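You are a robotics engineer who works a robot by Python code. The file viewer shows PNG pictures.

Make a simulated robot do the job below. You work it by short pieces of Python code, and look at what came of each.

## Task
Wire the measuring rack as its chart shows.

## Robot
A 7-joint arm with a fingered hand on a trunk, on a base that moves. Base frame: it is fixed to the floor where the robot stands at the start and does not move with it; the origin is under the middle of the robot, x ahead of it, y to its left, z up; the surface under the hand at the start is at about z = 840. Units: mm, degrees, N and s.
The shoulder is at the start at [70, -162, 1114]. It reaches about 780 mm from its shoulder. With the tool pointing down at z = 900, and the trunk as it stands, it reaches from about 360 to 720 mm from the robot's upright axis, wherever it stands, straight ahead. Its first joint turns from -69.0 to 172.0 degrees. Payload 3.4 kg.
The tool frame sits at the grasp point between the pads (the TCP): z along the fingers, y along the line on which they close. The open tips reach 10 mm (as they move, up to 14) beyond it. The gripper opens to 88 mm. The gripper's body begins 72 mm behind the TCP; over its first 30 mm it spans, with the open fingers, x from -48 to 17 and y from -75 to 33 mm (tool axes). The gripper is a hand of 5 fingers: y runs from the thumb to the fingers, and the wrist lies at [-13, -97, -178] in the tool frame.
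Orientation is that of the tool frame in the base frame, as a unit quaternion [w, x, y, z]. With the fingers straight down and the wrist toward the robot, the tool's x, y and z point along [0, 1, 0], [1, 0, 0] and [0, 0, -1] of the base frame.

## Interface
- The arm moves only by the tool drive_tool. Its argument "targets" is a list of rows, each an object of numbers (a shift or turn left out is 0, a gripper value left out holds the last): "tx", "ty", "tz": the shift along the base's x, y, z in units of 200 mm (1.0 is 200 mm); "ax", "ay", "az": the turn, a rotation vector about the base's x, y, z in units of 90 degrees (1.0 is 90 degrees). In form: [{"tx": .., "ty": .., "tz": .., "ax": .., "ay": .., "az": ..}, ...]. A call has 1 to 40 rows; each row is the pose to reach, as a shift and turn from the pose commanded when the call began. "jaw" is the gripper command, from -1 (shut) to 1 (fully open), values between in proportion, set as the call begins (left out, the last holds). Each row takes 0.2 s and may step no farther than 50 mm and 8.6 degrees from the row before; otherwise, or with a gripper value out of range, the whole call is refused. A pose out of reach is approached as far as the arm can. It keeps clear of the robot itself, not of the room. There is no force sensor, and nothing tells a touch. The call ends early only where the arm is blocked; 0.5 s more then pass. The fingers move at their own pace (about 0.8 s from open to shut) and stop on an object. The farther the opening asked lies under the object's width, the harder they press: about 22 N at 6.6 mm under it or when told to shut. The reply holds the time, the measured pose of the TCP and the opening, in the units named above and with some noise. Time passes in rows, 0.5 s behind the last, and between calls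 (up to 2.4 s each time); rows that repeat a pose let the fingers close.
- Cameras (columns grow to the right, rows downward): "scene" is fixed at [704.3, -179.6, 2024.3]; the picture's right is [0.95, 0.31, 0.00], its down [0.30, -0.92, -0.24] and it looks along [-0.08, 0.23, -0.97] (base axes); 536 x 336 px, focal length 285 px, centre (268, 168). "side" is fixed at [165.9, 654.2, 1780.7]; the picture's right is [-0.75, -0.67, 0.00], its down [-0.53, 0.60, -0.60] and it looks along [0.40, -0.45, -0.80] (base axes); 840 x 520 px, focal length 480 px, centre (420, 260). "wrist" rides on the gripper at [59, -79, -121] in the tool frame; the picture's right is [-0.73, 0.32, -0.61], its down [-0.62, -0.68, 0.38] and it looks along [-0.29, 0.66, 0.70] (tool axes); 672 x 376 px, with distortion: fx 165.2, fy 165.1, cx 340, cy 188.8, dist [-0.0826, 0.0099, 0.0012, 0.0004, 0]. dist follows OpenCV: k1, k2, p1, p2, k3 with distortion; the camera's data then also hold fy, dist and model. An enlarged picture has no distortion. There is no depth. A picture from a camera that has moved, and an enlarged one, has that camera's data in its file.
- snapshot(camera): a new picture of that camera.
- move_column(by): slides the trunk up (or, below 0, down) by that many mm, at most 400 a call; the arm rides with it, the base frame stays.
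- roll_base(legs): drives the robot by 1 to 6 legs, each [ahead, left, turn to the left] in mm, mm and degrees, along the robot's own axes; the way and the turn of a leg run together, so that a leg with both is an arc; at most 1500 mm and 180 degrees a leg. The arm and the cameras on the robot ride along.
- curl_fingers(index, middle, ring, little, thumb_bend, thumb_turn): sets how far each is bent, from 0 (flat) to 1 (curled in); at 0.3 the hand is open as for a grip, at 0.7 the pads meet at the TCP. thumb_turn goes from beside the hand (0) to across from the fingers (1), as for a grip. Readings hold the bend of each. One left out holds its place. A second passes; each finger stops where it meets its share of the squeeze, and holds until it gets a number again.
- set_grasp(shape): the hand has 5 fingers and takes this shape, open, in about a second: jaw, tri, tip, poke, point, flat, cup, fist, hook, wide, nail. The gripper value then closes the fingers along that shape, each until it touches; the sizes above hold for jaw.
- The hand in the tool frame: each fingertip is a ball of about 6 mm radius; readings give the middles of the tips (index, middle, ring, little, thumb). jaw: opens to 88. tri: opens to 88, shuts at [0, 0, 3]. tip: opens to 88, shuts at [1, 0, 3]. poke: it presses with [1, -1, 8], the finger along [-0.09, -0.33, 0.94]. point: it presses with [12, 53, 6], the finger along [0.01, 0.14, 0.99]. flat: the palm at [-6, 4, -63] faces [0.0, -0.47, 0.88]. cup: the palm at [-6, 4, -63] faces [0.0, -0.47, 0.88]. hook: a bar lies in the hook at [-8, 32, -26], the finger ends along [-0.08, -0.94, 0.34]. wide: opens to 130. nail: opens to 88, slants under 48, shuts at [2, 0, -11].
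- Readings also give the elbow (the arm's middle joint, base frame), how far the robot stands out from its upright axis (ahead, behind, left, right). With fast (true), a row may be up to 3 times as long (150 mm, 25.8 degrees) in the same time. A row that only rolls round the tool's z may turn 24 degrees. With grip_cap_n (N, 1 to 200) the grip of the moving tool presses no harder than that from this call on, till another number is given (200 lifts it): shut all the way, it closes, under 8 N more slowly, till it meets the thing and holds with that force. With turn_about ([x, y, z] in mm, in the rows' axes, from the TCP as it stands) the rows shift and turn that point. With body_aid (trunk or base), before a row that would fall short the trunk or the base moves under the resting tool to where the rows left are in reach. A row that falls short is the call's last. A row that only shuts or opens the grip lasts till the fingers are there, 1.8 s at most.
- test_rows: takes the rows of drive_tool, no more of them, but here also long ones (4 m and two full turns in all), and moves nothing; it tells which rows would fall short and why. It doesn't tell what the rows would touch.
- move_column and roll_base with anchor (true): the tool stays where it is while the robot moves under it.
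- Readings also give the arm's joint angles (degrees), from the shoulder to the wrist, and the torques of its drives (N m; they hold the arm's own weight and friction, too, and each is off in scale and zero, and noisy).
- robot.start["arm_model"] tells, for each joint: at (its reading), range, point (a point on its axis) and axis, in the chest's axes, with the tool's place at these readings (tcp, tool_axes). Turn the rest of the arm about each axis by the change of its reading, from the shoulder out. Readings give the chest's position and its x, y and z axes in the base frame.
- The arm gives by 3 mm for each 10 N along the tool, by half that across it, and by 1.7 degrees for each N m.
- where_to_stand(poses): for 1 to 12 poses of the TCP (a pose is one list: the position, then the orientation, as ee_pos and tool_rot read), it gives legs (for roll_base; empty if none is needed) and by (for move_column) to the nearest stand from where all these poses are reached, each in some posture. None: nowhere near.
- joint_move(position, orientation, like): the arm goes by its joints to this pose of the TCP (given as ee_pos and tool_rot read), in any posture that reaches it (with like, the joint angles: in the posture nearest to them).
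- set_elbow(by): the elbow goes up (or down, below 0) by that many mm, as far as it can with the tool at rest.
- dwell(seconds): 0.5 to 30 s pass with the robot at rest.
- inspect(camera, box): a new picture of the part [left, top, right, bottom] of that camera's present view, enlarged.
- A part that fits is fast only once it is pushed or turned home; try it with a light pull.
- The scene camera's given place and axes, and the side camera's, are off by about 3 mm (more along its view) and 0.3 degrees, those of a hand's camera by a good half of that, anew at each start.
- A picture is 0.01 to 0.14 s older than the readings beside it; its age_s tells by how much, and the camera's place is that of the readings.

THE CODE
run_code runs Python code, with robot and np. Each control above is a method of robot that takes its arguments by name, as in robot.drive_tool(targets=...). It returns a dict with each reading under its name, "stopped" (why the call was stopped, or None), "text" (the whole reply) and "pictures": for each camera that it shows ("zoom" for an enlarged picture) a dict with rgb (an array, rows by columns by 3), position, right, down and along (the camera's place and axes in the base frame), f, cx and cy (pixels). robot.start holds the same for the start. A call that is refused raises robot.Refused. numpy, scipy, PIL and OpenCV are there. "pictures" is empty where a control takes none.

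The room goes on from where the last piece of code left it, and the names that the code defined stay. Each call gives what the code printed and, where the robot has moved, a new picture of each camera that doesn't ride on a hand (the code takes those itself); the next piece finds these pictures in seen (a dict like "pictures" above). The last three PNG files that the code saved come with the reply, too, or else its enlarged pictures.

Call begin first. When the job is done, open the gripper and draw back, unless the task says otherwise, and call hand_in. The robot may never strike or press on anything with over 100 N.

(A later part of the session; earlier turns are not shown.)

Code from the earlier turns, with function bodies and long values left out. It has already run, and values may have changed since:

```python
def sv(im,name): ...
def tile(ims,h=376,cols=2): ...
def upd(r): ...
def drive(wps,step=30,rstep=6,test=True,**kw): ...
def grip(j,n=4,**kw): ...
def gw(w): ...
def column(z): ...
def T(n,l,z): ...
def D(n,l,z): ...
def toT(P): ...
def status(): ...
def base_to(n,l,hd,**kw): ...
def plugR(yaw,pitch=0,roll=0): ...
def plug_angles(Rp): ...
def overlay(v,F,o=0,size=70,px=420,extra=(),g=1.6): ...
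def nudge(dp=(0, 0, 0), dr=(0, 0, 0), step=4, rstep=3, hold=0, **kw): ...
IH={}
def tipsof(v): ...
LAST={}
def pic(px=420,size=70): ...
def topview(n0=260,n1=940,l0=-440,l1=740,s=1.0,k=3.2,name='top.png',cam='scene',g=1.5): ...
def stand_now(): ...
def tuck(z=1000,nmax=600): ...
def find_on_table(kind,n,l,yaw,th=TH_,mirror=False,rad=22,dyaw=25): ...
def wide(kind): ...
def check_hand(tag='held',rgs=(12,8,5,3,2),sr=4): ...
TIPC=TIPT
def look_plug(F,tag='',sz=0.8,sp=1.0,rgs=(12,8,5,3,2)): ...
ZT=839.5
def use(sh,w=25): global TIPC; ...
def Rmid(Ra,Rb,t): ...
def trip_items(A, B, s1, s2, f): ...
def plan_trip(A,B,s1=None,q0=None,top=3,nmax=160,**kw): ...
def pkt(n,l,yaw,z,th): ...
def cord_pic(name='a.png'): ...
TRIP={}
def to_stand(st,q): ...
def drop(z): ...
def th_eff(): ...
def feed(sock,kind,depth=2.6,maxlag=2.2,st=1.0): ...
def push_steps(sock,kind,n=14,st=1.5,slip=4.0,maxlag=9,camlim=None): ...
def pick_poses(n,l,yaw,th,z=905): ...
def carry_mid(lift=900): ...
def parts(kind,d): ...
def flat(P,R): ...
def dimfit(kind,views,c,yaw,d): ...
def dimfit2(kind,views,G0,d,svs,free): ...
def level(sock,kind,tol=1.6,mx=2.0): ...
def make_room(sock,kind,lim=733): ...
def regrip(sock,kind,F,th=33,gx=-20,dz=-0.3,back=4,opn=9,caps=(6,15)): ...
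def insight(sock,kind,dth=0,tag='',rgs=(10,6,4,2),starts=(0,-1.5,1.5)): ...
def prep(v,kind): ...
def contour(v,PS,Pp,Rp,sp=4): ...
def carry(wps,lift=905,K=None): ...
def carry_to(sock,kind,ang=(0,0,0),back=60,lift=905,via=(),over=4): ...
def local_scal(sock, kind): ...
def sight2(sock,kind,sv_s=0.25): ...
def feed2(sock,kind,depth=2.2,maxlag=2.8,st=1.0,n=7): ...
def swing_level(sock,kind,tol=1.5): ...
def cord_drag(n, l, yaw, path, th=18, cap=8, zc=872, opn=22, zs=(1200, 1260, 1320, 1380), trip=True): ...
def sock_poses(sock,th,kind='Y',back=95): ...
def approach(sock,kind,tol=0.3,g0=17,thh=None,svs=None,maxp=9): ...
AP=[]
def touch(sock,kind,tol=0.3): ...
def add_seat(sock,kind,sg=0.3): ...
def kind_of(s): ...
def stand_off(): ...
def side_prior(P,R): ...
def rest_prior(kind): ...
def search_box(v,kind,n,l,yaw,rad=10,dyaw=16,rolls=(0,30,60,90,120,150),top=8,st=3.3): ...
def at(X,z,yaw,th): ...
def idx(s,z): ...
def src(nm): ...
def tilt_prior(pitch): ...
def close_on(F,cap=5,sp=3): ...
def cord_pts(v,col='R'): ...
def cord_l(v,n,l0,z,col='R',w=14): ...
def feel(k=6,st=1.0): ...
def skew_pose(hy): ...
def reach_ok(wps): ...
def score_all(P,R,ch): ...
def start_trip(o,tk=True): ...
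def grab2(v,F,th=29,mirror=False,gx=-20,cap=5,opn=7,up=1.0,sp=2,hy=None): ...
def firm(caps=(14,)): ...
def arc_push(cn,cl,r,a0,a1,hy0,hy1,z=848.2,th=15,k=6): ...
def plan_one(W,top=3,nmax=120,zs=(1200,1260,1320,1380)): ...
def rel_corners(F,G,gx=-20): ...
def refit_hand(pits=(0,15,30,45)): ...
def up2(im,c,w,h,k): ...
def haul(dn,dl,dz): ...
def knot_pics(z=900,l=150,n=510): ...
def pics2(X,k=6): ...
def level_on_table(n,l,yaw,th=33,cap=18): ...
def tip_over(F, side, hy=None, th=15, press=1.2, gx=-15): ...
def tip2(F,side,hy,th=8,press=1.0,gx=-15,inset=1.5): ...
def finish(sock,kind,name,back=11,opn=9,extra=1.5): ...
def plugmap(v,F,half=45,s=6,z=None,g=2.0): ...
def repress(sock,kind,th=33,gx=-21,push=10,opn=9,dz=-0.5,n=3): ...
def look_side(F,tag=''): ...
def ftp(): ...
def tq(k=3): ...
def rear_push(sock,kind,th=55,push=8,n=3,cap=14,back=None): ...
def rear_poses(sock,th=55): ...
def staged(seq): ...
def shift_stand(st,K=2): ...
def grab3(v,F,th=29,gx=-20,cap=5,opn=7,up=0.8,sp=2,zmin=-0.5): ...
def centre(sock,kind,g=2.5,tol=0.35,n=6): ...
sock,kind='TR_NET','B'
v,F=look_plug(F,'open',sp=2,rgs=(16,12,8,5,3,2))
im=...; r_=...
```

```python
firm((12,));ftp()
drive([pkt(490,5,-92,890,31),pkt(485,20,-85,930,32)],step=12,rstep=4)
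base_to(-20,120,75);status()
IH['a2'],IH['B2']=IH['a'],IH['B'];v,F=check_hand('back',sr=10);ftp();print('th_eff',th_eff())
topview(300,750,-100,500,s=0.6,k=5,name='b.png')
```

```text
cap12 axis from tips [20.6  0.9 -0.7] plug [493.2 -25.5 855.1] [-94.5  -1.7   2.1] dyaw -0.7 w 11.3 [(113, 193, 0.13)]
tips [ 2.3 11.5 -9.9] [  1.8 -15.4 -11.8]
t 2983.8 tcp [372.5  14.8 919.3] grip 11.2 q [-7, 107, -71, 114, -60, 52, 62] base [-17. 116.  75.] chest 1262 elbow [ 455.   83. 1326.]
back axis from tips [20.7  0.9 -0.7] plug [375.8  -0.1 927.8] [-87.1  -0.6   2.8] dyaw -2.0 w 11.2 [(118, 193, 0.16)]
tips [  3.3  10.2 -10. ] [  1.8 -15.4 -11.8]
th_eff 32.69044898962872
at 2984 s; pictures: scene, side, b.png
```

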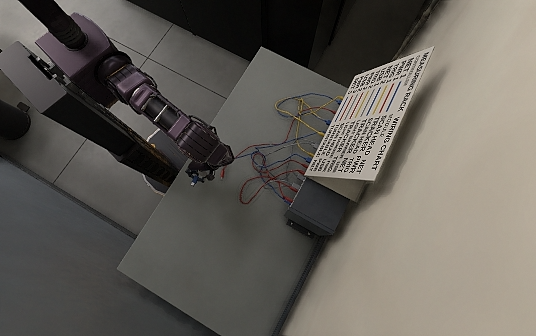

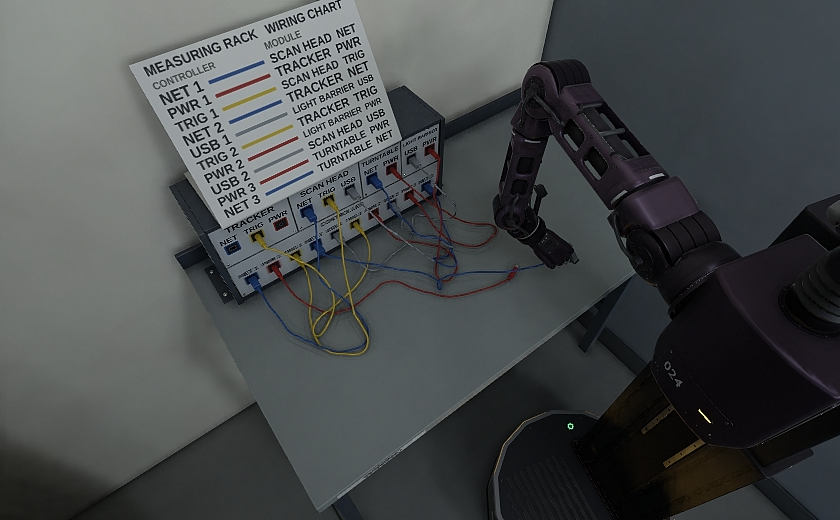

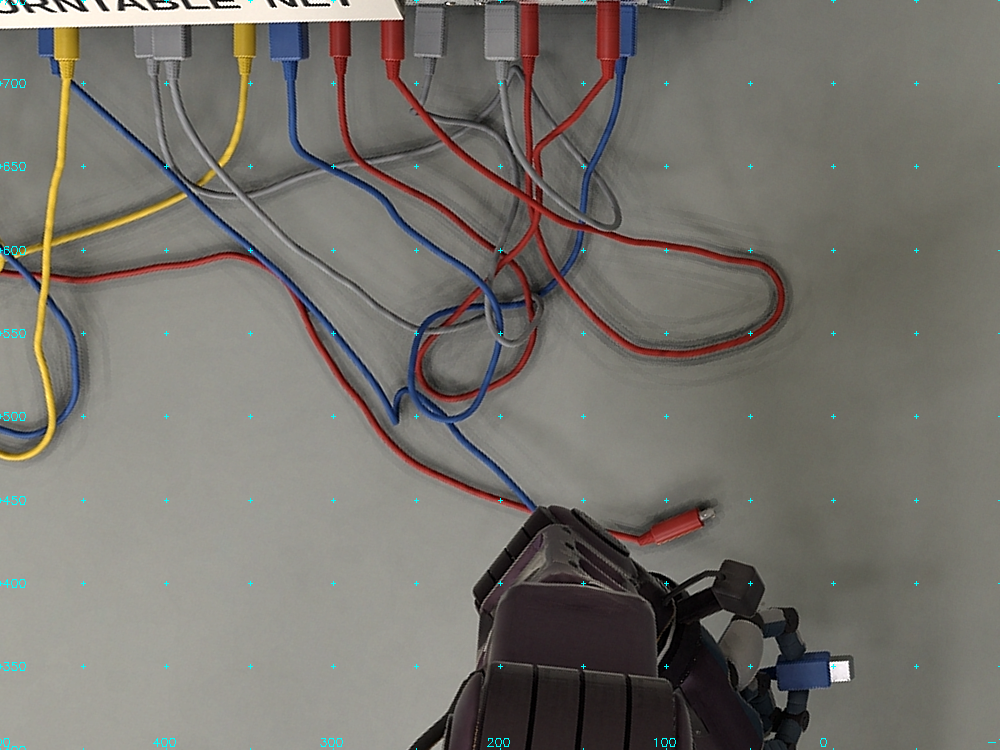

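```python
base_to(-100,215,75);status()
topview(300,750,-100,500,s=0.9,k=5,name='a.png')
base_to(-90,560,75);status()
IH['a2'],IH['B2']=IH['a'],IH['B'];v,F=check_hand('left',sr=10);ftp();print('th_eff',th_eff())
topview(280,750,0,700,s=0.7,k=4,name='b.png')
```

```text
t 2985.5 tcp [289.8 115.2 918.6] grip 11.2 q [-7, 107, -71, 114, -60, 52, 62] base [-100.  217.   75.] chest 1262 elbow [ 373.  177. 1323.]
t 2988.1 tcp [299.8 456.9 918.7] grip 11.2 q [-7, 107, -72, 114, -60, 52, 62] base [-92. 559.  75.] chest 1261 elbow [ 381.  522. 1325.]
left axis from tips [20.7  0.8 -0.8] plug [303.8 439.5 929. ] [-86.7  -0.2   5.5] dyaw -1.9 w 11.2 [(99, 194, 0.25)]
tips [  3.3  10.2 -10. ] [  1.8 -15.4 -11.8]
th_eff 32.29978767882131
at 2988 s; pictures: scene, side, a.png, b.png
```

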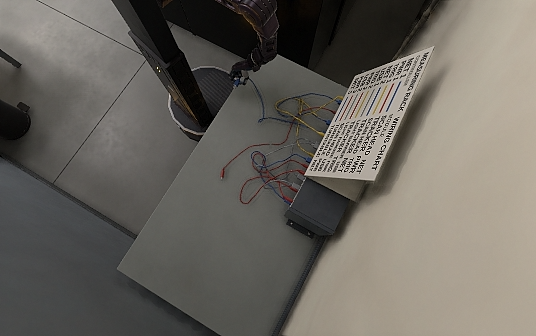

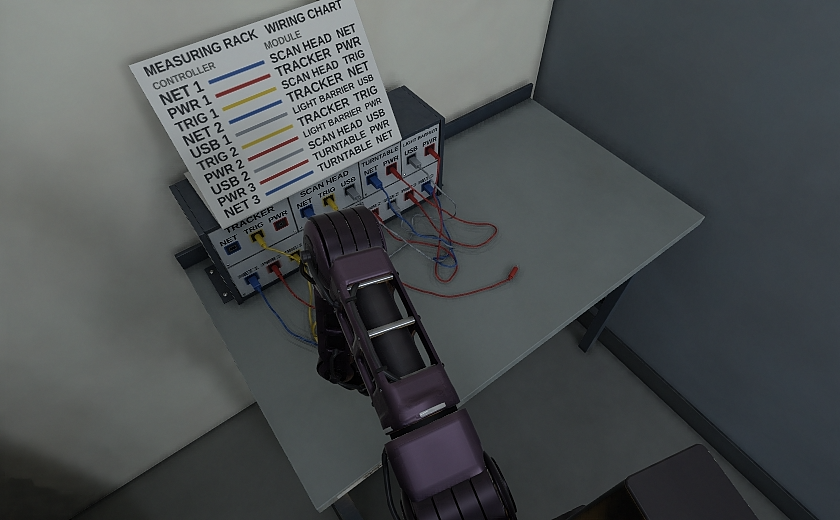

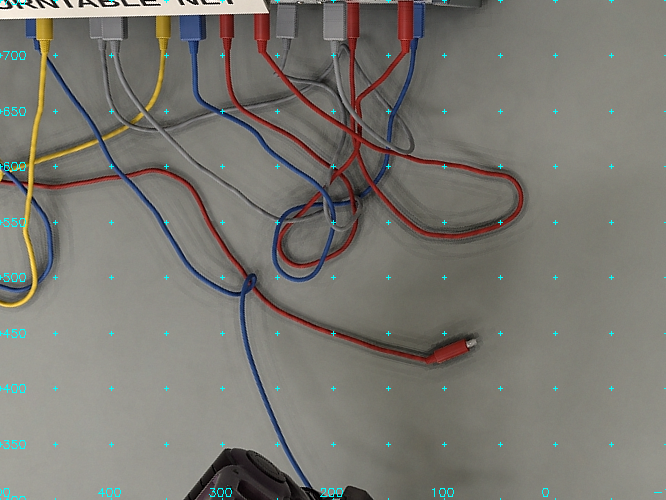

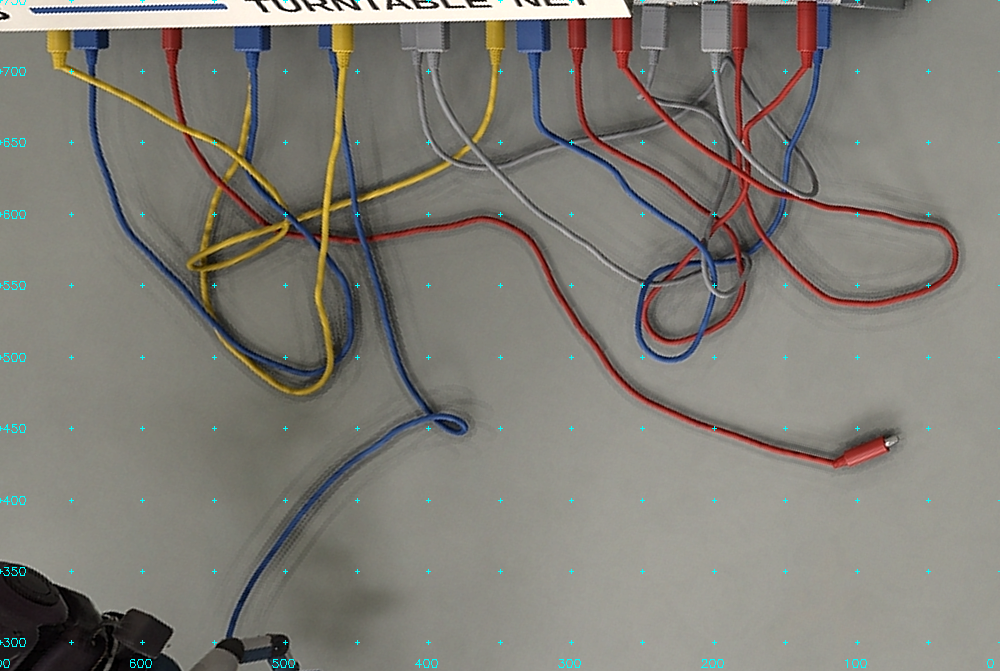

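```python
W=[pkt(400,470,-65,960,32),pkt(500,510,-30,1000,33)]
print(reach_ok(W));drive(W,step=14,rstep=4)
IH['a2'],IH['B2']=IH['a'],IH['B'];v,F=check_hand('up',sr=10);ftp();print('th_eff',th_eff())
shift_stand((-20,718,75,1262),K=1)
TRIP['s2']=tuple(stand_now())
im=[carry_to(sock,kind,via=[pkt(600,595,-5,1018,32)],back=60,lift=885)];print('th_eff',th_eff());status();ftp()
sv(tile(im),'a.png')
```

```text
True
up axis from tips [20.7  1.  -0.8] plug [ 518.4  500.5 1000. ] [-31.7   0.8   2.6] dyaw -2.0 w 11.2 [(107, 194, 0.12)]
tips [  3.3  10.2 -10. ] [  1.8 -15.4 -11.8]
th_eff 31.995254953483446
t 2996.4 tcp [503.8 505.6 989.6] grip 11.4 q [-14, 120, -87, 119, -112, 36, 51] base [-23. 717.  75.] chest 1262 elbow [ 433.  705. 1389.]
carried axis from tips [20.6  1.2 -0.5] plug [ 673.9  614.  1018. ] [ 0.2 -0.2  0.2] dyaw -1.9 w 11.4 [(105, 194, 0.17)]
th_eff 32.37243682977942
t 2999.9 tcp [ 659.2  608.9 1008.3] grip 11.4 q [-20, 122, -69, 101, -114, 38, 23] base [-23. 717.  75.] chest 1260 elbow [ 434.  726. 1387.]
tips [ 1.9 10.  -9.6] [  2.4 -15.1 -10.4]
at 3000 s; pictures: scene, side, a.png
```

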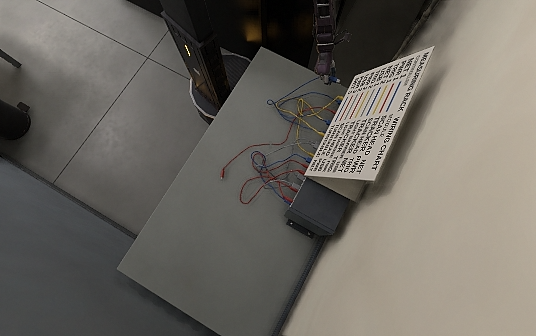

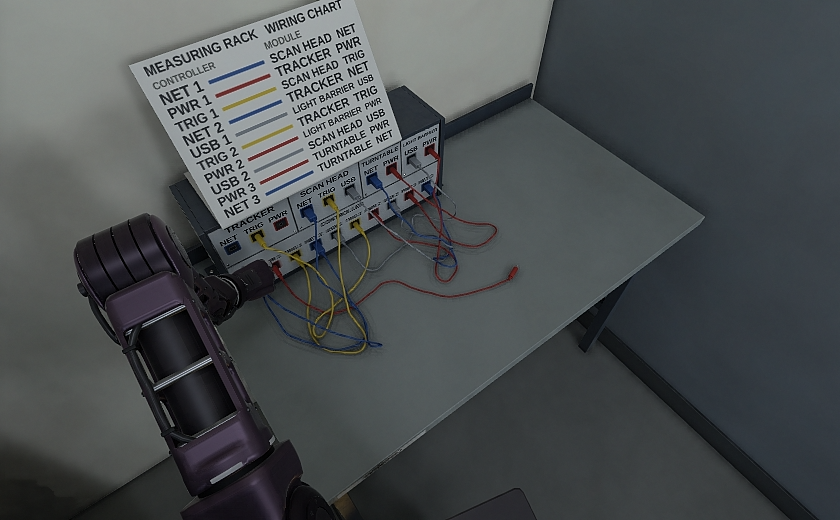

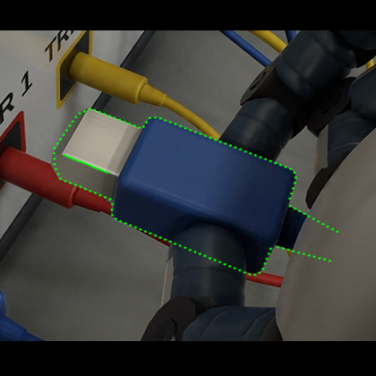

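```python
tip=approach(sock,kind,thh=29,tol=0.25,maxp=2.0)
ok=centre(sock,kind,g=2.5,tol=0.35)
if ok:
    touch(sock,kind)
    if np.abs(LAST['tip'][1:]).max()<0.6: ims=feed2(sock,kind,depth=3.5,maxlag=3)
sv(tile(AP[:2]+pic()),'a.png')
```

```text
tip [-17.82   1.95   2.21] ang [3.8 5.2 0.4] | hand [20.5  0.9  0.9] w 11.4 | reg (37, 0.13) fit [(109, 192, 0.23), (74, 149, 0.08)] ds [-1.2 -0.1 -0.1]
tip [-16.31   0.6    0.92] ang [ 0.1  2.6 -0.2] | hand [20.4  1.1  1.4] w 11.4 | reg (22, 0.13) fit [(104, 191, 0.3), (73, 148, 0.05)] ds [-0.9 -0.5 -0.4]
 tip [-4.15 -1.15 -0.64] ang [-0.6  1.3  0.1] | hand [20.5  0.9  1.2] [1.4 7.9 2.8] w 11.4 | reg (13, 0.14) fit [(117, 192, 0.28)]
 tip [-2.83  0.42  0.49] ang [-0.7  1.4  0.2] | hand [20.5  0.9  1.2] [1.3 8.  2.9] w 11.4 | reg (13, 0.13) fit [(117, 192, 0.21)]
 tip [-2.84  0.4   0.35] ang [-0.6  1.5  0.2] | hand [20.5  0.9  1.2] [1.4 8.1 3. ] w 11.4 | reg (12, 0.14) fit [(115, 192, 0.17)]
 tip [-2.07 -0.09 -0.41] ang [-0.2  1.7 -0.8] | hand [20.8  1.5  1.3] [1.7 8.3 1.9] w 11.1 | reg (13, 0.14) fit [(121, 192, 0.22)]
cam n 713.8 th_eff 26.7
 tip [-2.06 -0.1  -0.42] ang [-0.2  1.7 -0.8] | hand [20.8  1.5  1.2] [1.7 8.3 1.9] w 11.1 | reg (13, 0.12) fit [(120, 192, 0.26)]
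 tip [-2.6   0.44 -0.29] ang [-0.3  1.6 -0.8] | hand [20.9  1.5  1.3] [1.6 8.2 2. ] w 10.9 | reg (13, 0.14) fit [(120, 192, 0.25)]
 tip [-2.87  0.06  0.04] ang [-0.3  1.7 -0.9] | hand [20.9  1.5  1.3] [1.7 8.3 1.9] w 10.9 | reg (13, 0.12) fit [(116, 192, 0.23)]
 tip [-1.13 -0.55  0.49] ang [-0.4  1.7 -0.8] | hand [20.9  1.5  1.3] [1.7 8.3 1.9] w 10.9 | reg (12, 0.15) fit [(111, 192, 0.28)]
 tip [-1.04  0.27 -0.07] ang [-0.4  1.6 -0.8] | hand [20.9  1.4  1.3] [1.6 8.2 2. ] w 10.9 | reg (12, 0.17) fit [(109, 192, 0.23)]
cmd -0.0 tip [-0.4  0.2 -0.1] ang [-1.1  0.7 -1. ] | hand [20.9  1.4  1.2] [0.9 7.3 1.9] w 10.9 | reg 11 fit (104, 192, 0.16) cam 715
cmd 1.0 tip [ 1.  -0.8  0.3] ang [-1.4  1.7 -0.5] | hand [20.9  1.1  1.6] [0.5 8.3 2.3] w 10.9 | reg 10 fit (94, 192, 0.23) cam 717
cmd 2.0 tip [ 1.7 -0.5  0.1] ang [-1.3  1.5 -0.3] | hand [21.   1.   1.2] [0.7 8.  2.7] w 10.8 | reg 9 fit (89, 192, 0.2) cam 717
cmd 3.0 tip [ 2.7 -0.2 -0. ] ang [-0.7  1.1 -0.1] | hand [20.6  1.2  0.8] [1.3 7.6 2.7] w 10.8 | reg 7 fit (85, 192, 0.18) cam 719
cmd 4.0 tip [ 2.7 -0.3 -0.2] ang [-0.8  0.5  0. ] | hand [20.5  1.1  0.8] [1.3 7.  2.8] w 10.9 | reg 7 fit (87, 192, 0.2) cam 719
cmd 5.0 tip [ 3.6 -0.2 -0.2] ang [-0.3  0.6 -0.2] | hand [20.3  1.3  0.8] [1.7 7.1 2.6] w 10.9 | reg 7 fit (82, 192, 0.19) cam 720
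at 3011 s; pictures: scene, side, a.png
```

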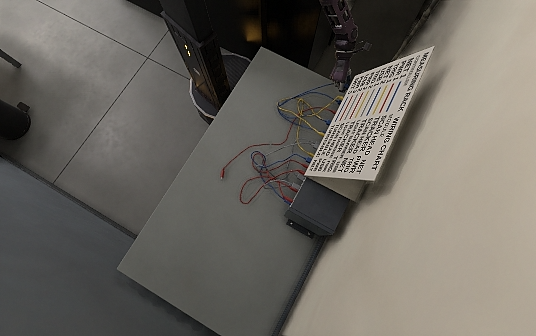

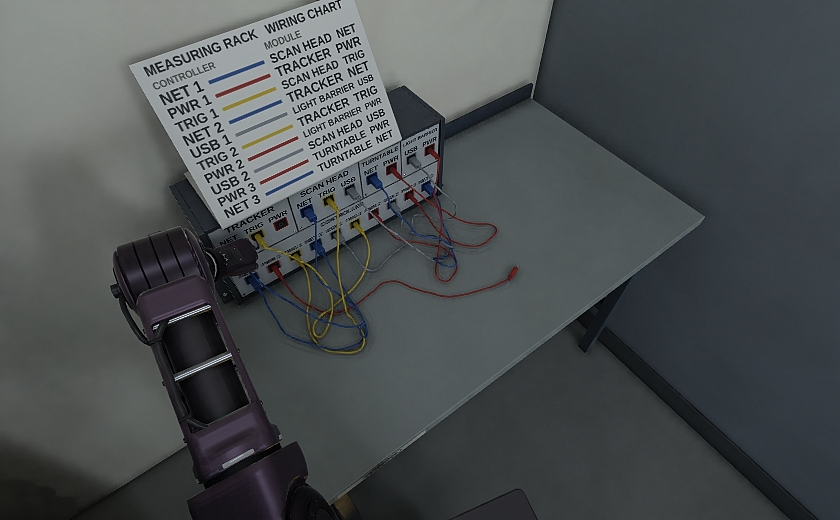

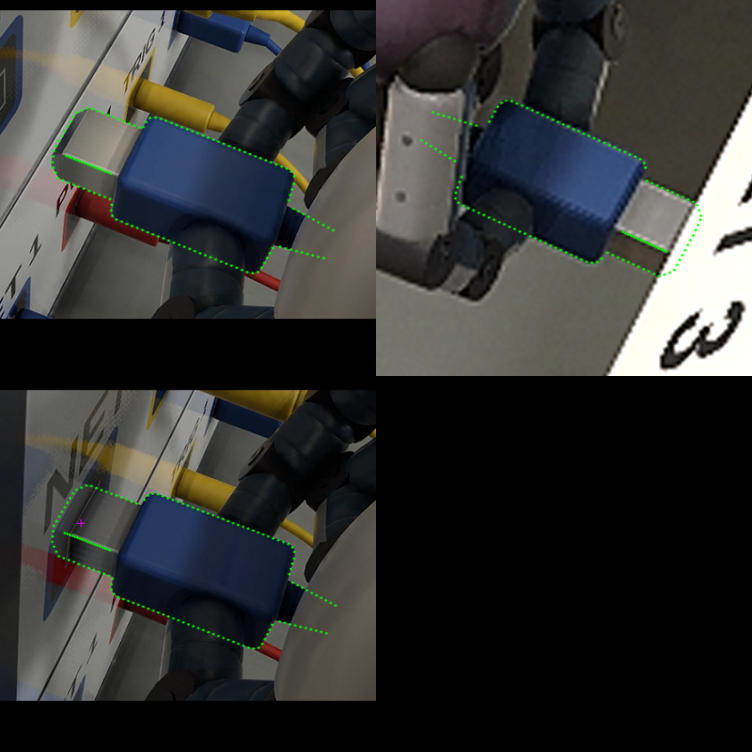

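```python
nudge(D(1.5,0,0),step=1);insight(sock,kind,tag='more')
make_room(sock,kind,lim=730)
grip(-1,n=6,grip_cap_n=20); insight(sock,kind);ftp()
ims=push_steps(sock,kind,st=2,maxlag=10,camlim=741)
sv(tile(ims[-2:]+pic()),'a.png')
```

```text
more tip [ 3.9 -0.  -0.1] ang [ 0.4  2.  -0.2] | hand [19.9  1.3  1.2] [2.3 8.6 2.5] w 10.9 | reg 6 fit (78, 191, 0.19) cam 720
pivot tip [ 4.1  0.  -0.1] ang [ 0.5  2.  -0.3] | hand [19.8  1.2  0.5] [2.4 7.  2.1] w 10.9 | reg 7 fit (79, 192, 0.18) cam 718
 tip [ 6.  -0.1 -0.1] ang [-1.7  1.1  1.1] | hand [20.3  0.8  0.6] [0.2 6.1 3.6] w 9.3 | reg 7 fit (64, 192, 0.21) cam 719
tips [  2.8   9.3 -10. ] [  2.9 -14.2 -11.2]
+2.0 tip [ 6.4 -0.3 -0.3] ang [-1.7  0.9  1.1] | hand [20.   1.   0.8] [0.2 5.9 3.7] w 9.2 | reg 6 fit (60, 192, 0.17) cam 720
+4.0 tip [ 7.1 -0.4 -0.3] ang [-1.7 -0.3  1.3] | hand [19.7  1.   0.5] [0.4 4.7 3.8] w 9.3 | reg 7 fit (58, 192, 0.19) cam 721
+6.0 tip [ 8.1 -0.3 -0.2] ang [ 0.4 -0.9  1.7] | hand [19.   1.5  0.2] [2.6 4.2 4.2] w 9.5 | reg 5 fit (51, 193, 0.16) cam 723
+8.0 tip [ 8.6 -0.4 -0.6] ang [ 0.5 -1.1  2.2] | hand [18.5  1.5  0.2] [2.8 3.9 4.5] w 9.6 | reg 4 fit (48, 193, 0.18) cam 723
+10.0 tip [10.5 -0.3 -0.3] ang [ 0.7 -1.1  2.6] | hand [18.3  1.6  0.2] [3.1 4.  4.9] w 9.9 | reg 0 fit (42, 193, 0.17) cam 726
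+12.0 tip [12.6  0.3 -0.3] ang [ 1.3 -0.5  2.8] | hand [18.4  1.8  0.5] [3.6 4.6 5.2] w 9.9 | reg 0 fit (38, 192, 0.11) cam 728
at 3019 s; pictures: scene, side, a.png
```

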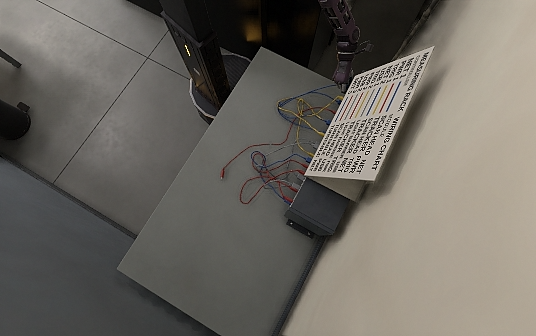

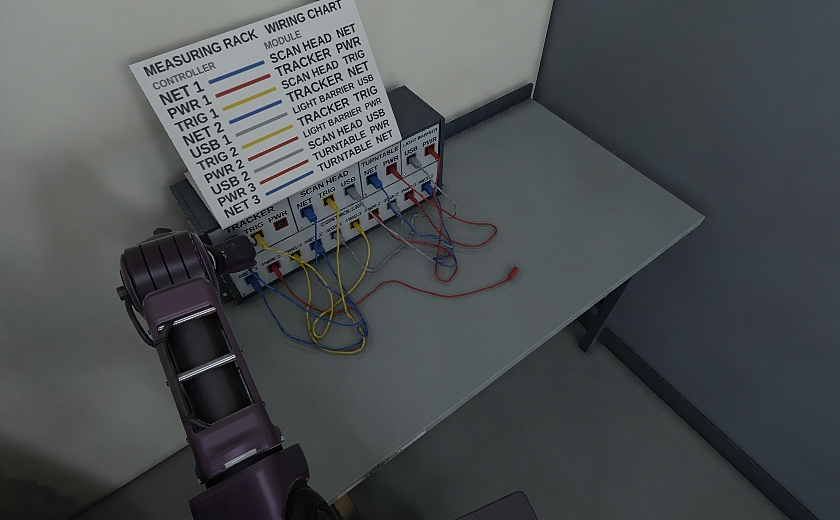

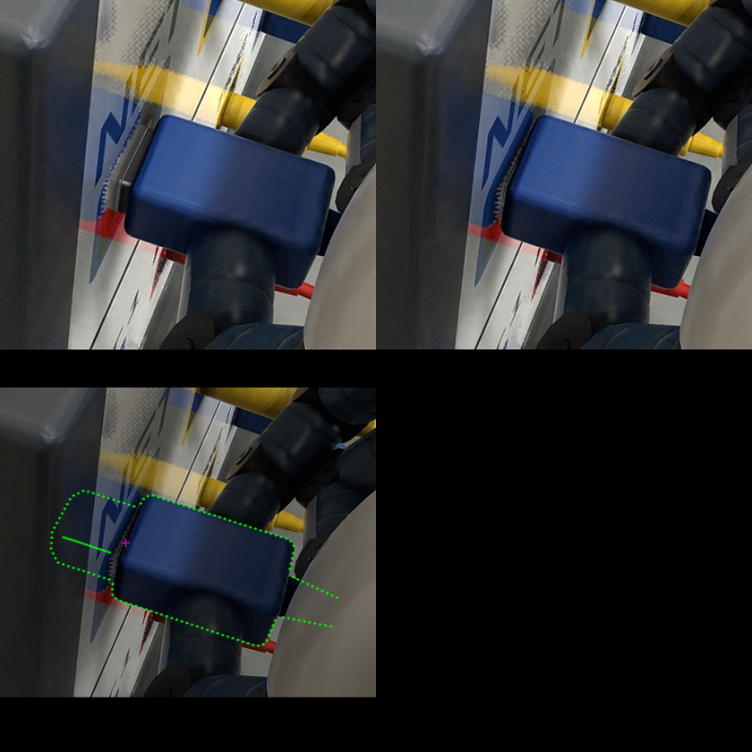

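```python
try:
    im=finish(sock,kind,'B3r',back=12,extra=3)
    sv(tile(im),'a.png')
    tuck(1000,600);column(1400); base_to(-250,660,90); topview(270,930,-400,720,s=1.0,k=3.5,name='b.png'); status()
except RuntimeError as e: print(e)
```

```text
pull tip [13.1  0.9  0.1] ang [-0.7  0.7  2.5] | hand [20.9  1.2  1.5] [1.1 5.7 5. ] w 9.8 | reg 0 fit (43, 193, 0.12) cam 725
press tip [13. -1. -0.] ang [-0.3  0.2  3. ] | hand [19.   1.4  0.7] [1.8 5.3 5.5] w 10.2 | reg 0 fit (38, 192, 0.14) cam 727
TR_NET: gap 0.30 ang [-0.2  0.6  0.8] reg (11, 0.11) fit [(94, 199, 0.09)]
t 3035.0 tcp [ 383.   716.4 1187.2] grip 25.8 q [-18, 132, -72, 115, -111, 38, 26] base [-242.  660.   90.] chest 1401 elbow [ 166.  797. 1576.]
at 3035 s; pictures: scene, side, a.png, b.png
```

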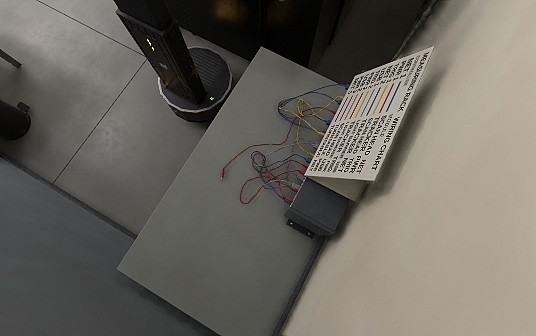

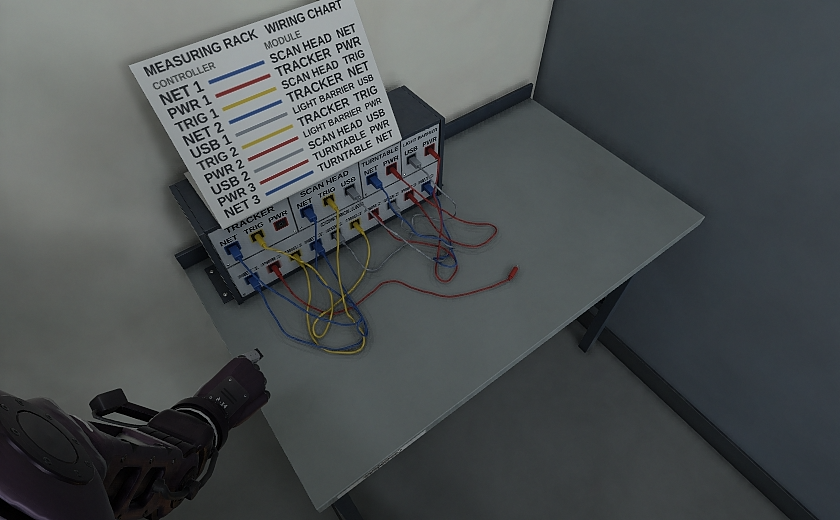

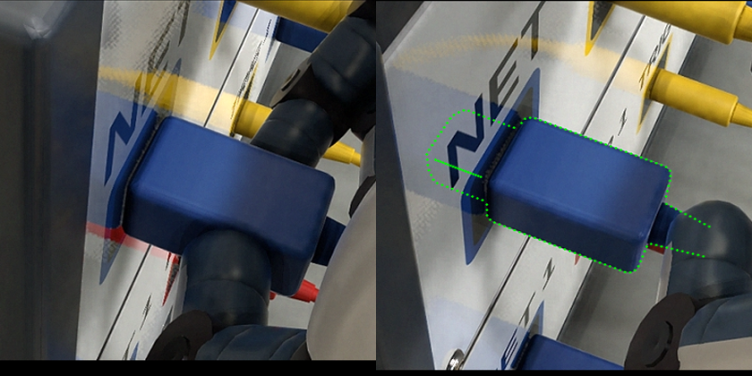

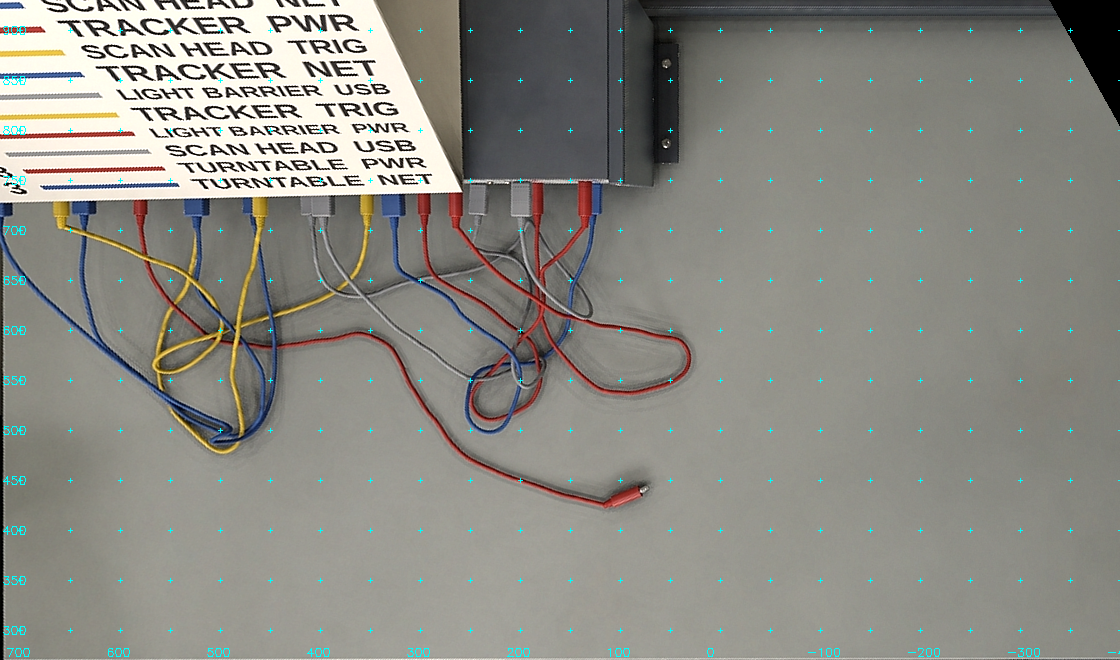

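```python
sock,kind='TR_PWR','R'
A=pick_poses(433,85,-66,29);B=sock_poses(sock,28)
o=plan_trip(A,B,nmax=150,zs=(1200,1260,1320,1380),top=5)
use('nail',19)
start_trip(o)
v,F=find_on_table('R',433,90,-66,th=29)
sv(tile([overlay(v,F),plugmap(v,F)]),'a.png')
```

```text
29.1 [  40  420   60 1260] [ -20  718   60 1260] via [575. 143. 952.] [-15, 118, -89, 115, -80, 32, 36] [-29, 111, -44, 69, -96, 40, -18]
28.7 [ -80  480   60 1260] [ -20  660   60 1260] via [515. 202. 952.] [-28, 109, -81, 77, -40, 43, -9] [-36, 113, -31, 72, -98, 47, -14]
31.1 [ -20  420   60 1260] [ -20  718   60 1260] via [545. 143. 952.] [0, 116, -90, 102, -74, 48, 24] [-10, 105, -49, 69, -106, 49, -21]
27.7 [  40  420   60 1260] [ -20  660   60 1260] via [575. 172. 952.] [-15, 118, -89, 115, -80, 32, 36] [-36, 113, -31, 72, -98, 47, -14]
28.1 [  40  365   60 1260] [ -20  718   60 1260] via [575. 115. 952.] [2, 119, -88, 122, -88, 50, 46] [-29, 111, -44, 69, -96, 40, -18]
trip [  40  420   60 1260] [ -20  718   60 1260] 29
t 3045.1 tcp [434.9  78.  973.3] grip 18.6 q [-15, 117, -89, 115, -80, 32, 36] base [ 40. 420.  60.] chest 1263 elbow [ 478.  281. 1374.]
found 0.85 [439.72  79.48 845.43] [-68.4  -0.7   0.3] [(123, 145, 0.08)]
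at 3046 s; pictures: scene, side, a.png
```

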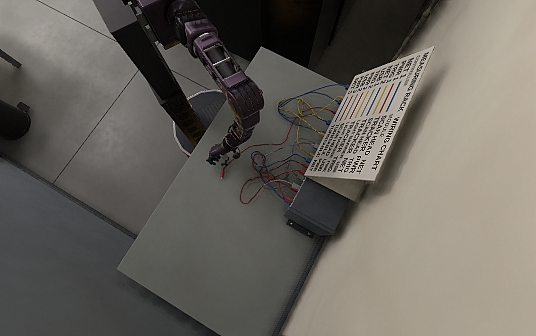

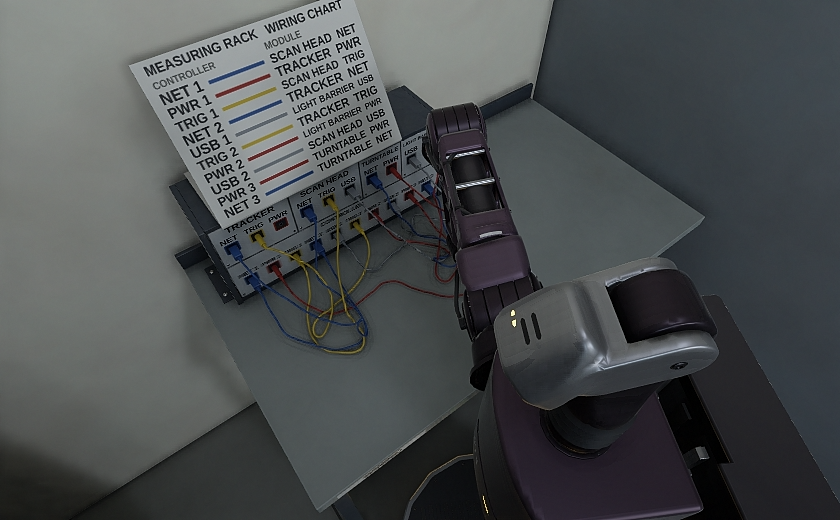

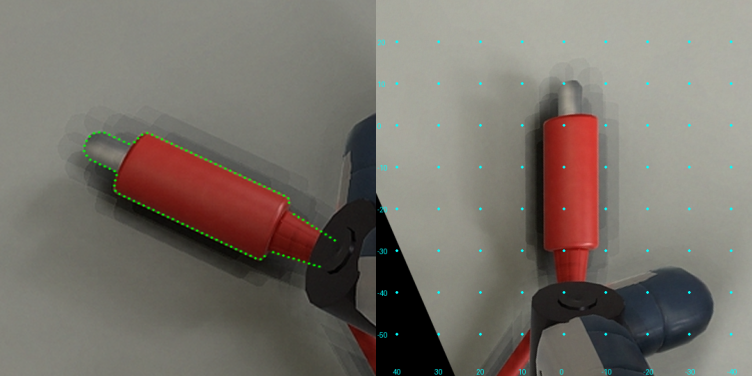

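```python
r_=grab3(v,F,th=31,gx=-20.5,zmin=0.0);ftp()
im=[firm((11,))];ftp()
im.append(firm((14,)));ftp();upd(robot.dwell(seconds=2));v,F=check_hand('wait');print('th_eff',th_eff())
sv(tile(r_[:1]+im[-1:]),'a.png')
```

```text
over axis from tips [20.3 -0.3 -5.3] plug [439.3  80.  846.3] [-68.    0.3   0.2] dyaw 0.2 w 18.6 [(107, 141, 0.12)]
at axis from tips [20.3  0.4 -1.7] plug [439.4  79.7 845.7] [-68.    0.3   0.3] dyaw 0.2 w 18.7 [(108, 142, 0.11)]
at axis from tips [20.2  0.6 -0.5] plug [439.7  80.3 848.4] [-68.3   5.7  -0.1] dyaw -0.1 w 20.1 [(91, 140, 0.13)]
at axis from tips [20.8  0.6 -1.7] plug [439.9  79.7 845.7] [-68.    0.4  -0. ] dyaw 0.3 w 19.8 [(105, 142, 0.1)]
at axis from tips [20.7  0.4 -1.5] plug [439.6  79.  844.6] [-68.3   0.1   0. ] dyaw -0.1 w 19.5 [(108, 141, 0.13)]
shut axis from tips [20.5  0.6  0. ] plug [439.2  81.1 846. ] [-71.8   0.8  -0. ] dyaw -3.5 w 8.4 [(75, 142, 0.22)]
held axis from tips [20.5  0.4 -0.7] plug [440.5  80.5 852.5] [-68.2   0.5  -0. ] dyaw -0.0 w 7.9 [(78, 142, 0.25)]
tips [ 2.9  8.9 -9.7] [  2.  -11.9 -11.6]
cap11 axis from tips [20.8  0.5 -0.6] plug [440.1  80.1 852.7] [-69.    1.3  -0.1] dyaw -0.8 w 7.5 [(78, 141, 0.22)]
tips [  3.6   7.7 -10.1] [  2.  -11.9 -11.6]
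cap14 axis from tips [20.8  0.5 -0.7] plug [439.9  80.  852.3] [-70.    0.4  -0.1] dyaw -1.8 w 6.6 [(77, 141, 0.21)]
tips [  3.6   7.7 -10.1] [  2.8 -12.7 -11.8]
wait axis from tips [20.8  0.5 -0.7] plug [439.9  79.9 852.3] [-70.    0.5  -0.2] dyaw -1.8 w 6.6 [(76, 141, 0.23)]
th_eff 30.4919400231802
at 3061 s; pictures: scene, side, a.png
```

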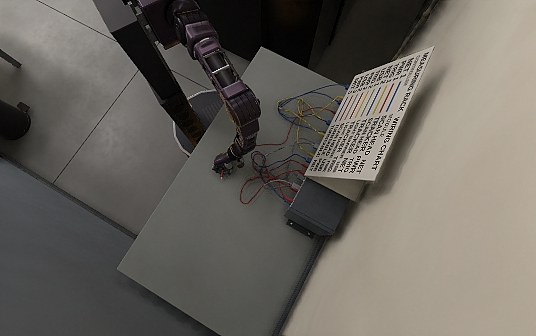

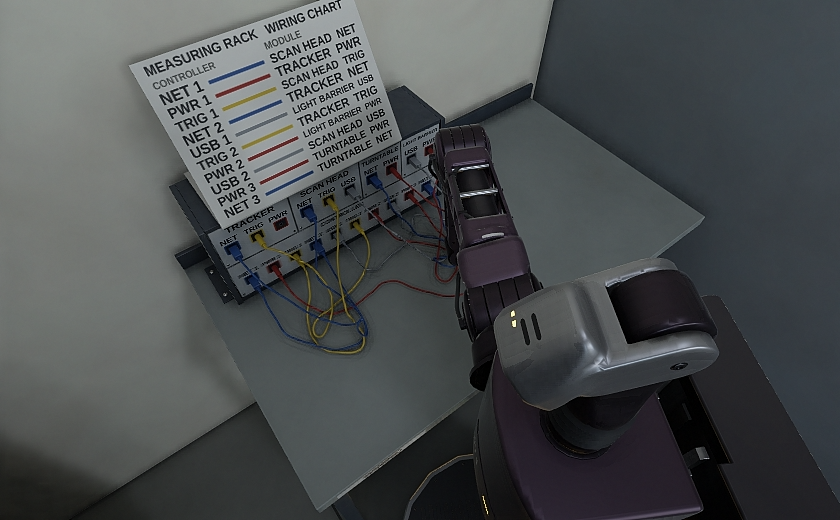

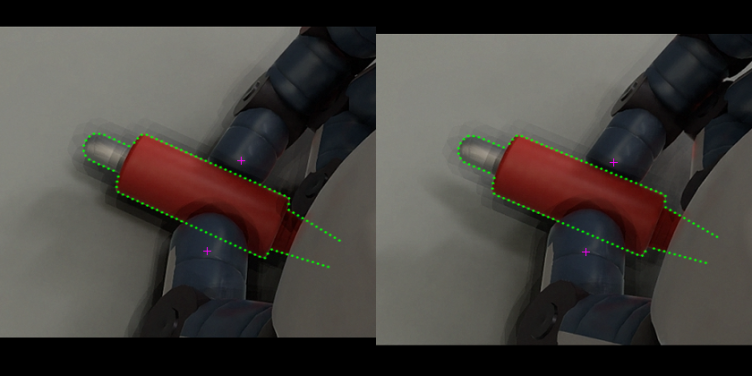

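```python
drive([pkt(432,102,-68,880,32),pkt(440,105,-60,905,33)],step=12,rstep=4)
base_to(-20,718,60);status()
IH['a2'],IH['B2']=IH['a'],IH['B'];v,F=check_hand('left',sr=10);print('th_eff',th_eff())
if (IH['B'].T@(IH['a']-TIPC))[2]>-2.0 and F['info'][0][0]>40:
    drive([pkt(440,440,-30,965,33),pkt(540,485,-8,1015,33)],step=16,rstep=4)
    IH['a2'],IH['B2']=IH['a'],IH['B'];v,F=check_hand('mid',sr=10);print('th_eff',th_eff())
    TRIP['s2']=tuple(stand_now())
    im=[carry_to(sock,kind,via=[pkt(620,502,0,1026,32)],back=55,lift=885)];print('th_eff',th_eff());status()
    sv(tile(im),'a.png')
```

```text
t 3064.6 tcp [382.7 401.8 895.8] grip 6.6 q [-18, 102, -77, 110, -103, 44, 60] base [-23. 723.  60.] chest 1262 elbow [ 429.  556. 1298.]
left axis from tips [20.9  0.4 -0.9] plug [392.2 387.  905.9] [-61.5   3.2  -0.2] dyaw -1.7 w 6.6 [(79, 141, 0.2)]
th_eff 30.325733943062612
mid axis from tips [20.8  0.2 -1.5] plug [ 561.1  478.4 1013. ] [-7.6  3.   0.1] dyaw 0.2 w 6.5 [(74, 141, 0.15)]
th_eff 29.84596534196155
carried axis from tips [20.7  0.3 -1.4] plug [ 684.   503.9 1018.2] [ 0.1  0.4 -0.5] dyaw 0.5 w 6.5 [(72, 140, 0.25)]
th_eff 29.703570875179675
t 3071.0 tcp [ 667.7  501.5 1008.1] grip 6.5 q [-34, 124, -56, 94, -110, 29, 15] base [-19. 720.  60.] chest 1263 elbow [ 440.  649. 1381.]
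at 3071 s; pictures: scene, side, a.png
```

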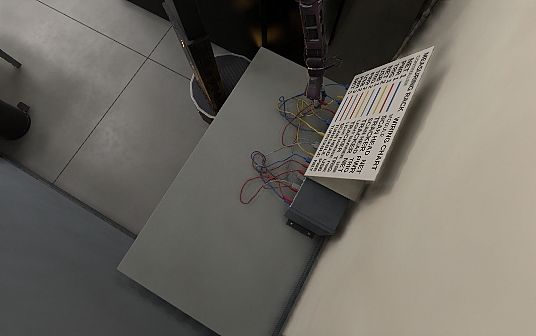

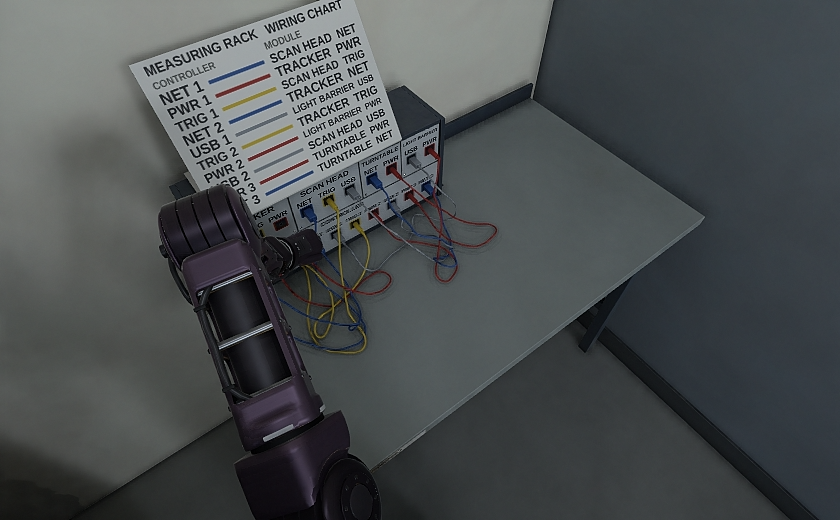

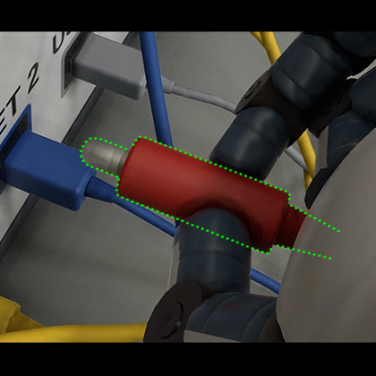

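```python
tip=approach(sock,kind,thh=30,tol=0.25,maxp=6)
ok=centre(sock,kind,g=2.5,tol=0.35)
if ok:
    touch(sock,kind)
    if np.abs(LAST['tip'][1:]).max()<0.6: ims=feed2(sock,kind,depth=2.5,maxlag=2.8)
sv(tile(AP[:2]+pic()),'a.png')
```

```text
tip [-16.32   1.21   0.87] ang [-0.   0.3 -0.6] | hand [20.8  0.3  0.2] w 6.5 | reg (28, 0.12) fit [(79, 140, 0.3), (39, 112, 0.18)] ds [-0.4 -0.4 -0.2]
tip [-16.85  -0.49  -0.12] ang [-0.2 -0.1 -0.7] | hand [20.8  0.3  0.1] w 6.5 | reg (30, 0.1) fit [(78, 141, 0.29), (36, 112, 0.21)] ds [-0.4 -0.4 -0.2]
 tip [-3.87 -0.13 -0.58] ang [-0.2 -0.1 -0.6] | hand [20.8  0.4  0.1] [ 0.6  5.1 -0.6] w 6.5 | reg (18, 0.11) fit [(80, 141, 0.22)]
 tip [-2.93  0.21 -0.4 ] ang [-0.2 -0.1 -0.6] | hand [20.8  0.3  0.1] [ 0.6  5.1 -0.6] w 6.5 | reg (18, 0.12) fit [(76, 141, 0.23)]
 tip [-2.74  0.04  0.93] ang [-0.2 -0.1 -0.7] | hand [20.8  0.3  0.1] [ 0.6  5.  -0.6] w 6.5 | reg (18, 0.18) fit [(78, 141, 0.23)]
 tip [-3.39  0.71 -0.85] ang [-0.1 -0.1 -0.7] | hand [20.8  0.4  0.1] [ 0.7  5.  -0.7] w 6.5 | reg (18, 0.11) fit [(78, 141, 0.19)]
cam n 711.6 th_eff 30.0
 tip [-3.38  0.73 -0.82] ang [-0.1 -0.1 -0.7] | hand [20.8  0.4  0.1] [ 0.7  5.1 -0.7] w 6.5 | reg (18, 0.11) fit [(77, 141, 0.17)]
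 tip [-2.75 -0.54 -0.42] ang [-0.1 -0.  -0.6] | hand [20.8  0.4  0.1] [ 0.7  5.1 -0.7] w 6.5 | reg (17, 0.15) fit [(78, 141, 0.2)]
 tip [-2.45  0.19  0.05] ang [-0.2 -0.  -0.6] | hand [20.8  0.3  0.2] [ 0.5  5.1 -0.6] w 6.6 | reg (17, 0.12) fit [(80, 141, 0.2)]
 tip [-0.69 -0.7   0.6 ] ang [-1.1  0.6 -0.6] | hand [20.8  0.1  0.3] [-0.3  5.7 -0.5] w 7.0 | reg (10, 0.22) fit [(72, 141, 0.17)]
 tip [-1.09 -0.36 -0.39] ang [-1.1  0.6 -0.6] | hand [20.8  0.1  0.3] [-0.3  5.8 -0.6] w 7.0 | reg (16, 0.17) fit [(75, 141, 0.13)]
 tip [-1.15 -0.23 -0.51] ang [-1.1  0.6 -0.6] | hand [20.8  0.1  0.3] [-0.3  5.8 -0.6] w 7.0 | reg (16, 0.15) fit [(73, 141, 0.12)]
cmd -0.1 tip [-0.4  0.1  0. ] ang [-1.1  0.5 -0.5] | hand [20.8  0.1  0.3] [-0.4  5.6 -0.5] w 7.0 | reg 10 fit (72, 141, 0.1) cam 715
cmd 0.9 tip [0.3 0.1 0. ] ang [-1.2 -0.  -0.4] | hand [20.7  0.   0.1] [-0.5  5.1 -0.4] w 6.9 | reg 7 fit (70, 142, 0.1) cam 715
cmd 1.9 tip [ 0.9 -0.1  0.5] ang [-0.  -0.5 -0.5] | hand [20.7  0.3 -0.3] [ 0.8  4.6 -0.4] w 6.6 | reg 0 fit (73, 142, 0.14) cam 716
cmd 2.9 tip [ 1.5 -0.3  0.6] ang [ 2.1 -1.5 -0.4] | hand [21.2  0.9 -0.2] [ 3.   3.5 -0.5] w 6.1 | reg 0 fit (68, 141, 0.14) cam 716
cmd 3.9 tip [2.8 0.4 0.4] ang [-0.5 -0.5 -0.4] | hand [20.3  0.2  0. ] [ 0.3  4.4 -0.3] w 6.1 | reg 0 fit (67, 143, 0.18) cam 718
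at 3082 s; pictures: scene, side, a.png
```

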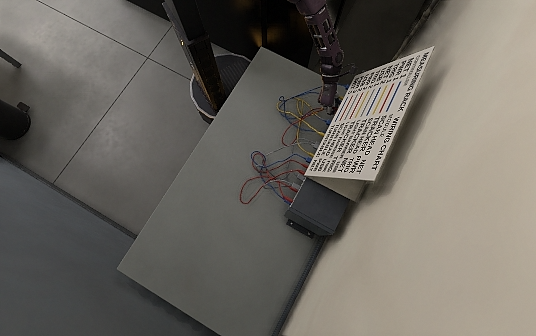

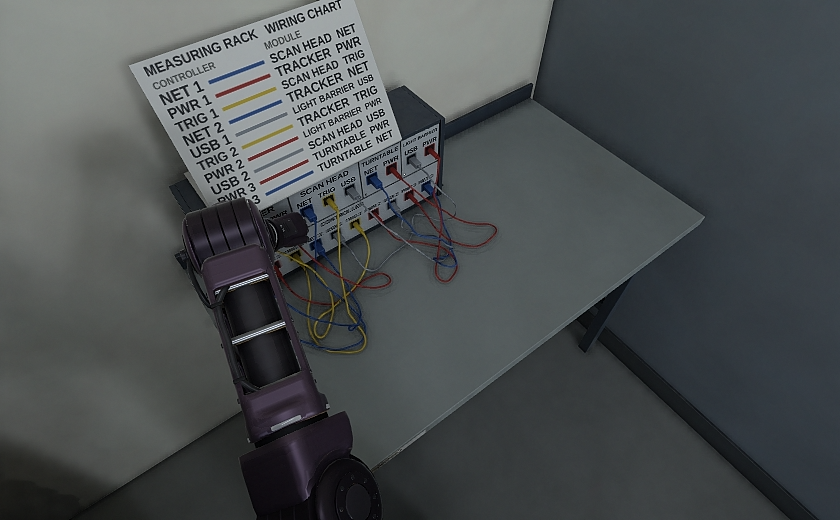

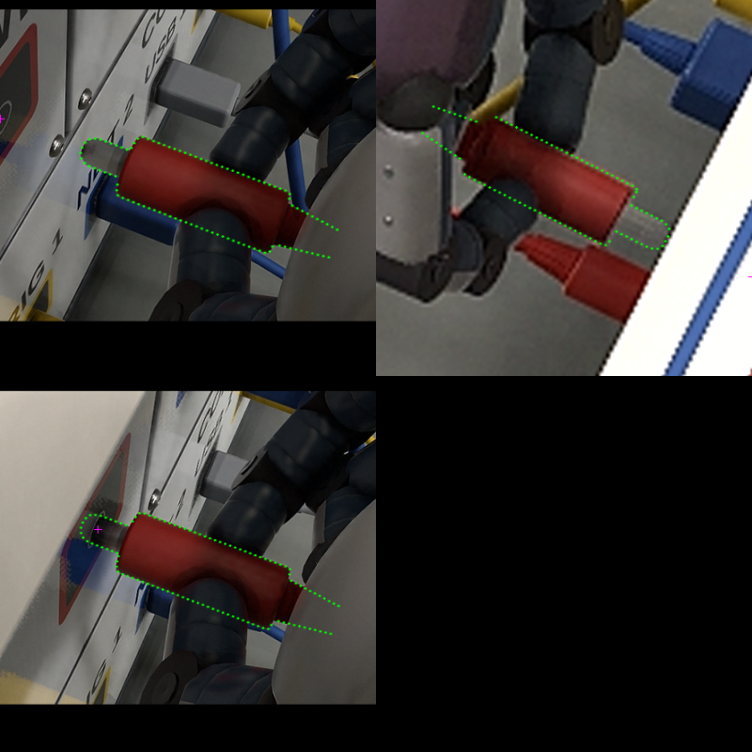

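```python
grip(-1,n=5,grip_cap_n=18); insight(sock,kind);ftp()
ims=push_steps(sock,kind,st=1.8,maxlag=9,camlim=741)
sv(tile(ims[-2:]+pic()),'a.png')
```

```text
tip [2.9 0.3 0.3] ang [ 0.1 -0.3 -0.3] | hand [20.2  0.3 -0. ] [ 0.9  4.6 -0.3] w 6.2 | reg 0 fit (63, 141, 0.18) cam 718
tips [  3.6   6.6 -11.8] [  3.3 -11.1 -11.3]
+1.8 tip [4.  0.2 0.9] ang [ 0.6 -1.1 -0.3] | hand [19.9  0.3 -0.4] [ 1.   3.9 -0.3] w 6.2 | reg 0 fit (60, 143, 0.15) cam 719
+3.6 tip [ 4.3 -0.   0.8] ang [ 1.  -1.1 -0.3] | hand [19.7  0.4 -0.5] [ 1.3  3.8 -0.3] w 6.3 | reg 0 fit (57, 143, 0.13) cam 719
+5.4 tip [ 4.3 -0.3  0.6] ang [ 2.  -0.5 -0.2] | hand [19.2  0.5 -0.6] [ 2.3  4.4 -0.3] w 6.2 | reg 0 fit (54, 140, 0.1) cam 720
+7.2 tip [ 4.6  0.8 -0.6] ang [ 2.5 -0.6  0. ] | hand [18.7  0.7 -0.5] [ 3.   4.4 -0.2] w 6.5 | reg 0 fit (55, 140, 0.14) cam 721
+9.0 tip [ 4.7 -0.4  0.2] ang [ 3.  -1.2  0. ] | hand [18.1  0.8 -0.7] [ 3.4  3.9 -0.2] w 6.7 | reg 0 fit (46, 139, 0.13) cam 722
+10.8 tip [7.9 0.6 0.3] ang [ 2.1 -1.8 -0.1] | hand [18.4  0.4 -1. ] [ 2.5  3.2 -0.2] w 6.7 | reg 0 fit (19, 140, 0.17) cam 724
+12.6 tip [ 8.   0.4 -0. ] ang [ 1.4 -1.2 -0.1] | hand [18.2  0.2 -1. ] [ 1.8  3.8 -0.1] w 6.7 | reg 0 fit (17, 141, 0.14) cam 725
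+14.4 tip [ 9.2 -0.2 -0.6] ang [ 1.7 -0.5 -0. ] | hand [17.7  0.7 -0.4] [ 2.2  4.5 -0.2] w 6.8 | reg 0 fit (16, 140, 0.1) cam 726
at 3088 s; pictures: scene, side, a.png
```

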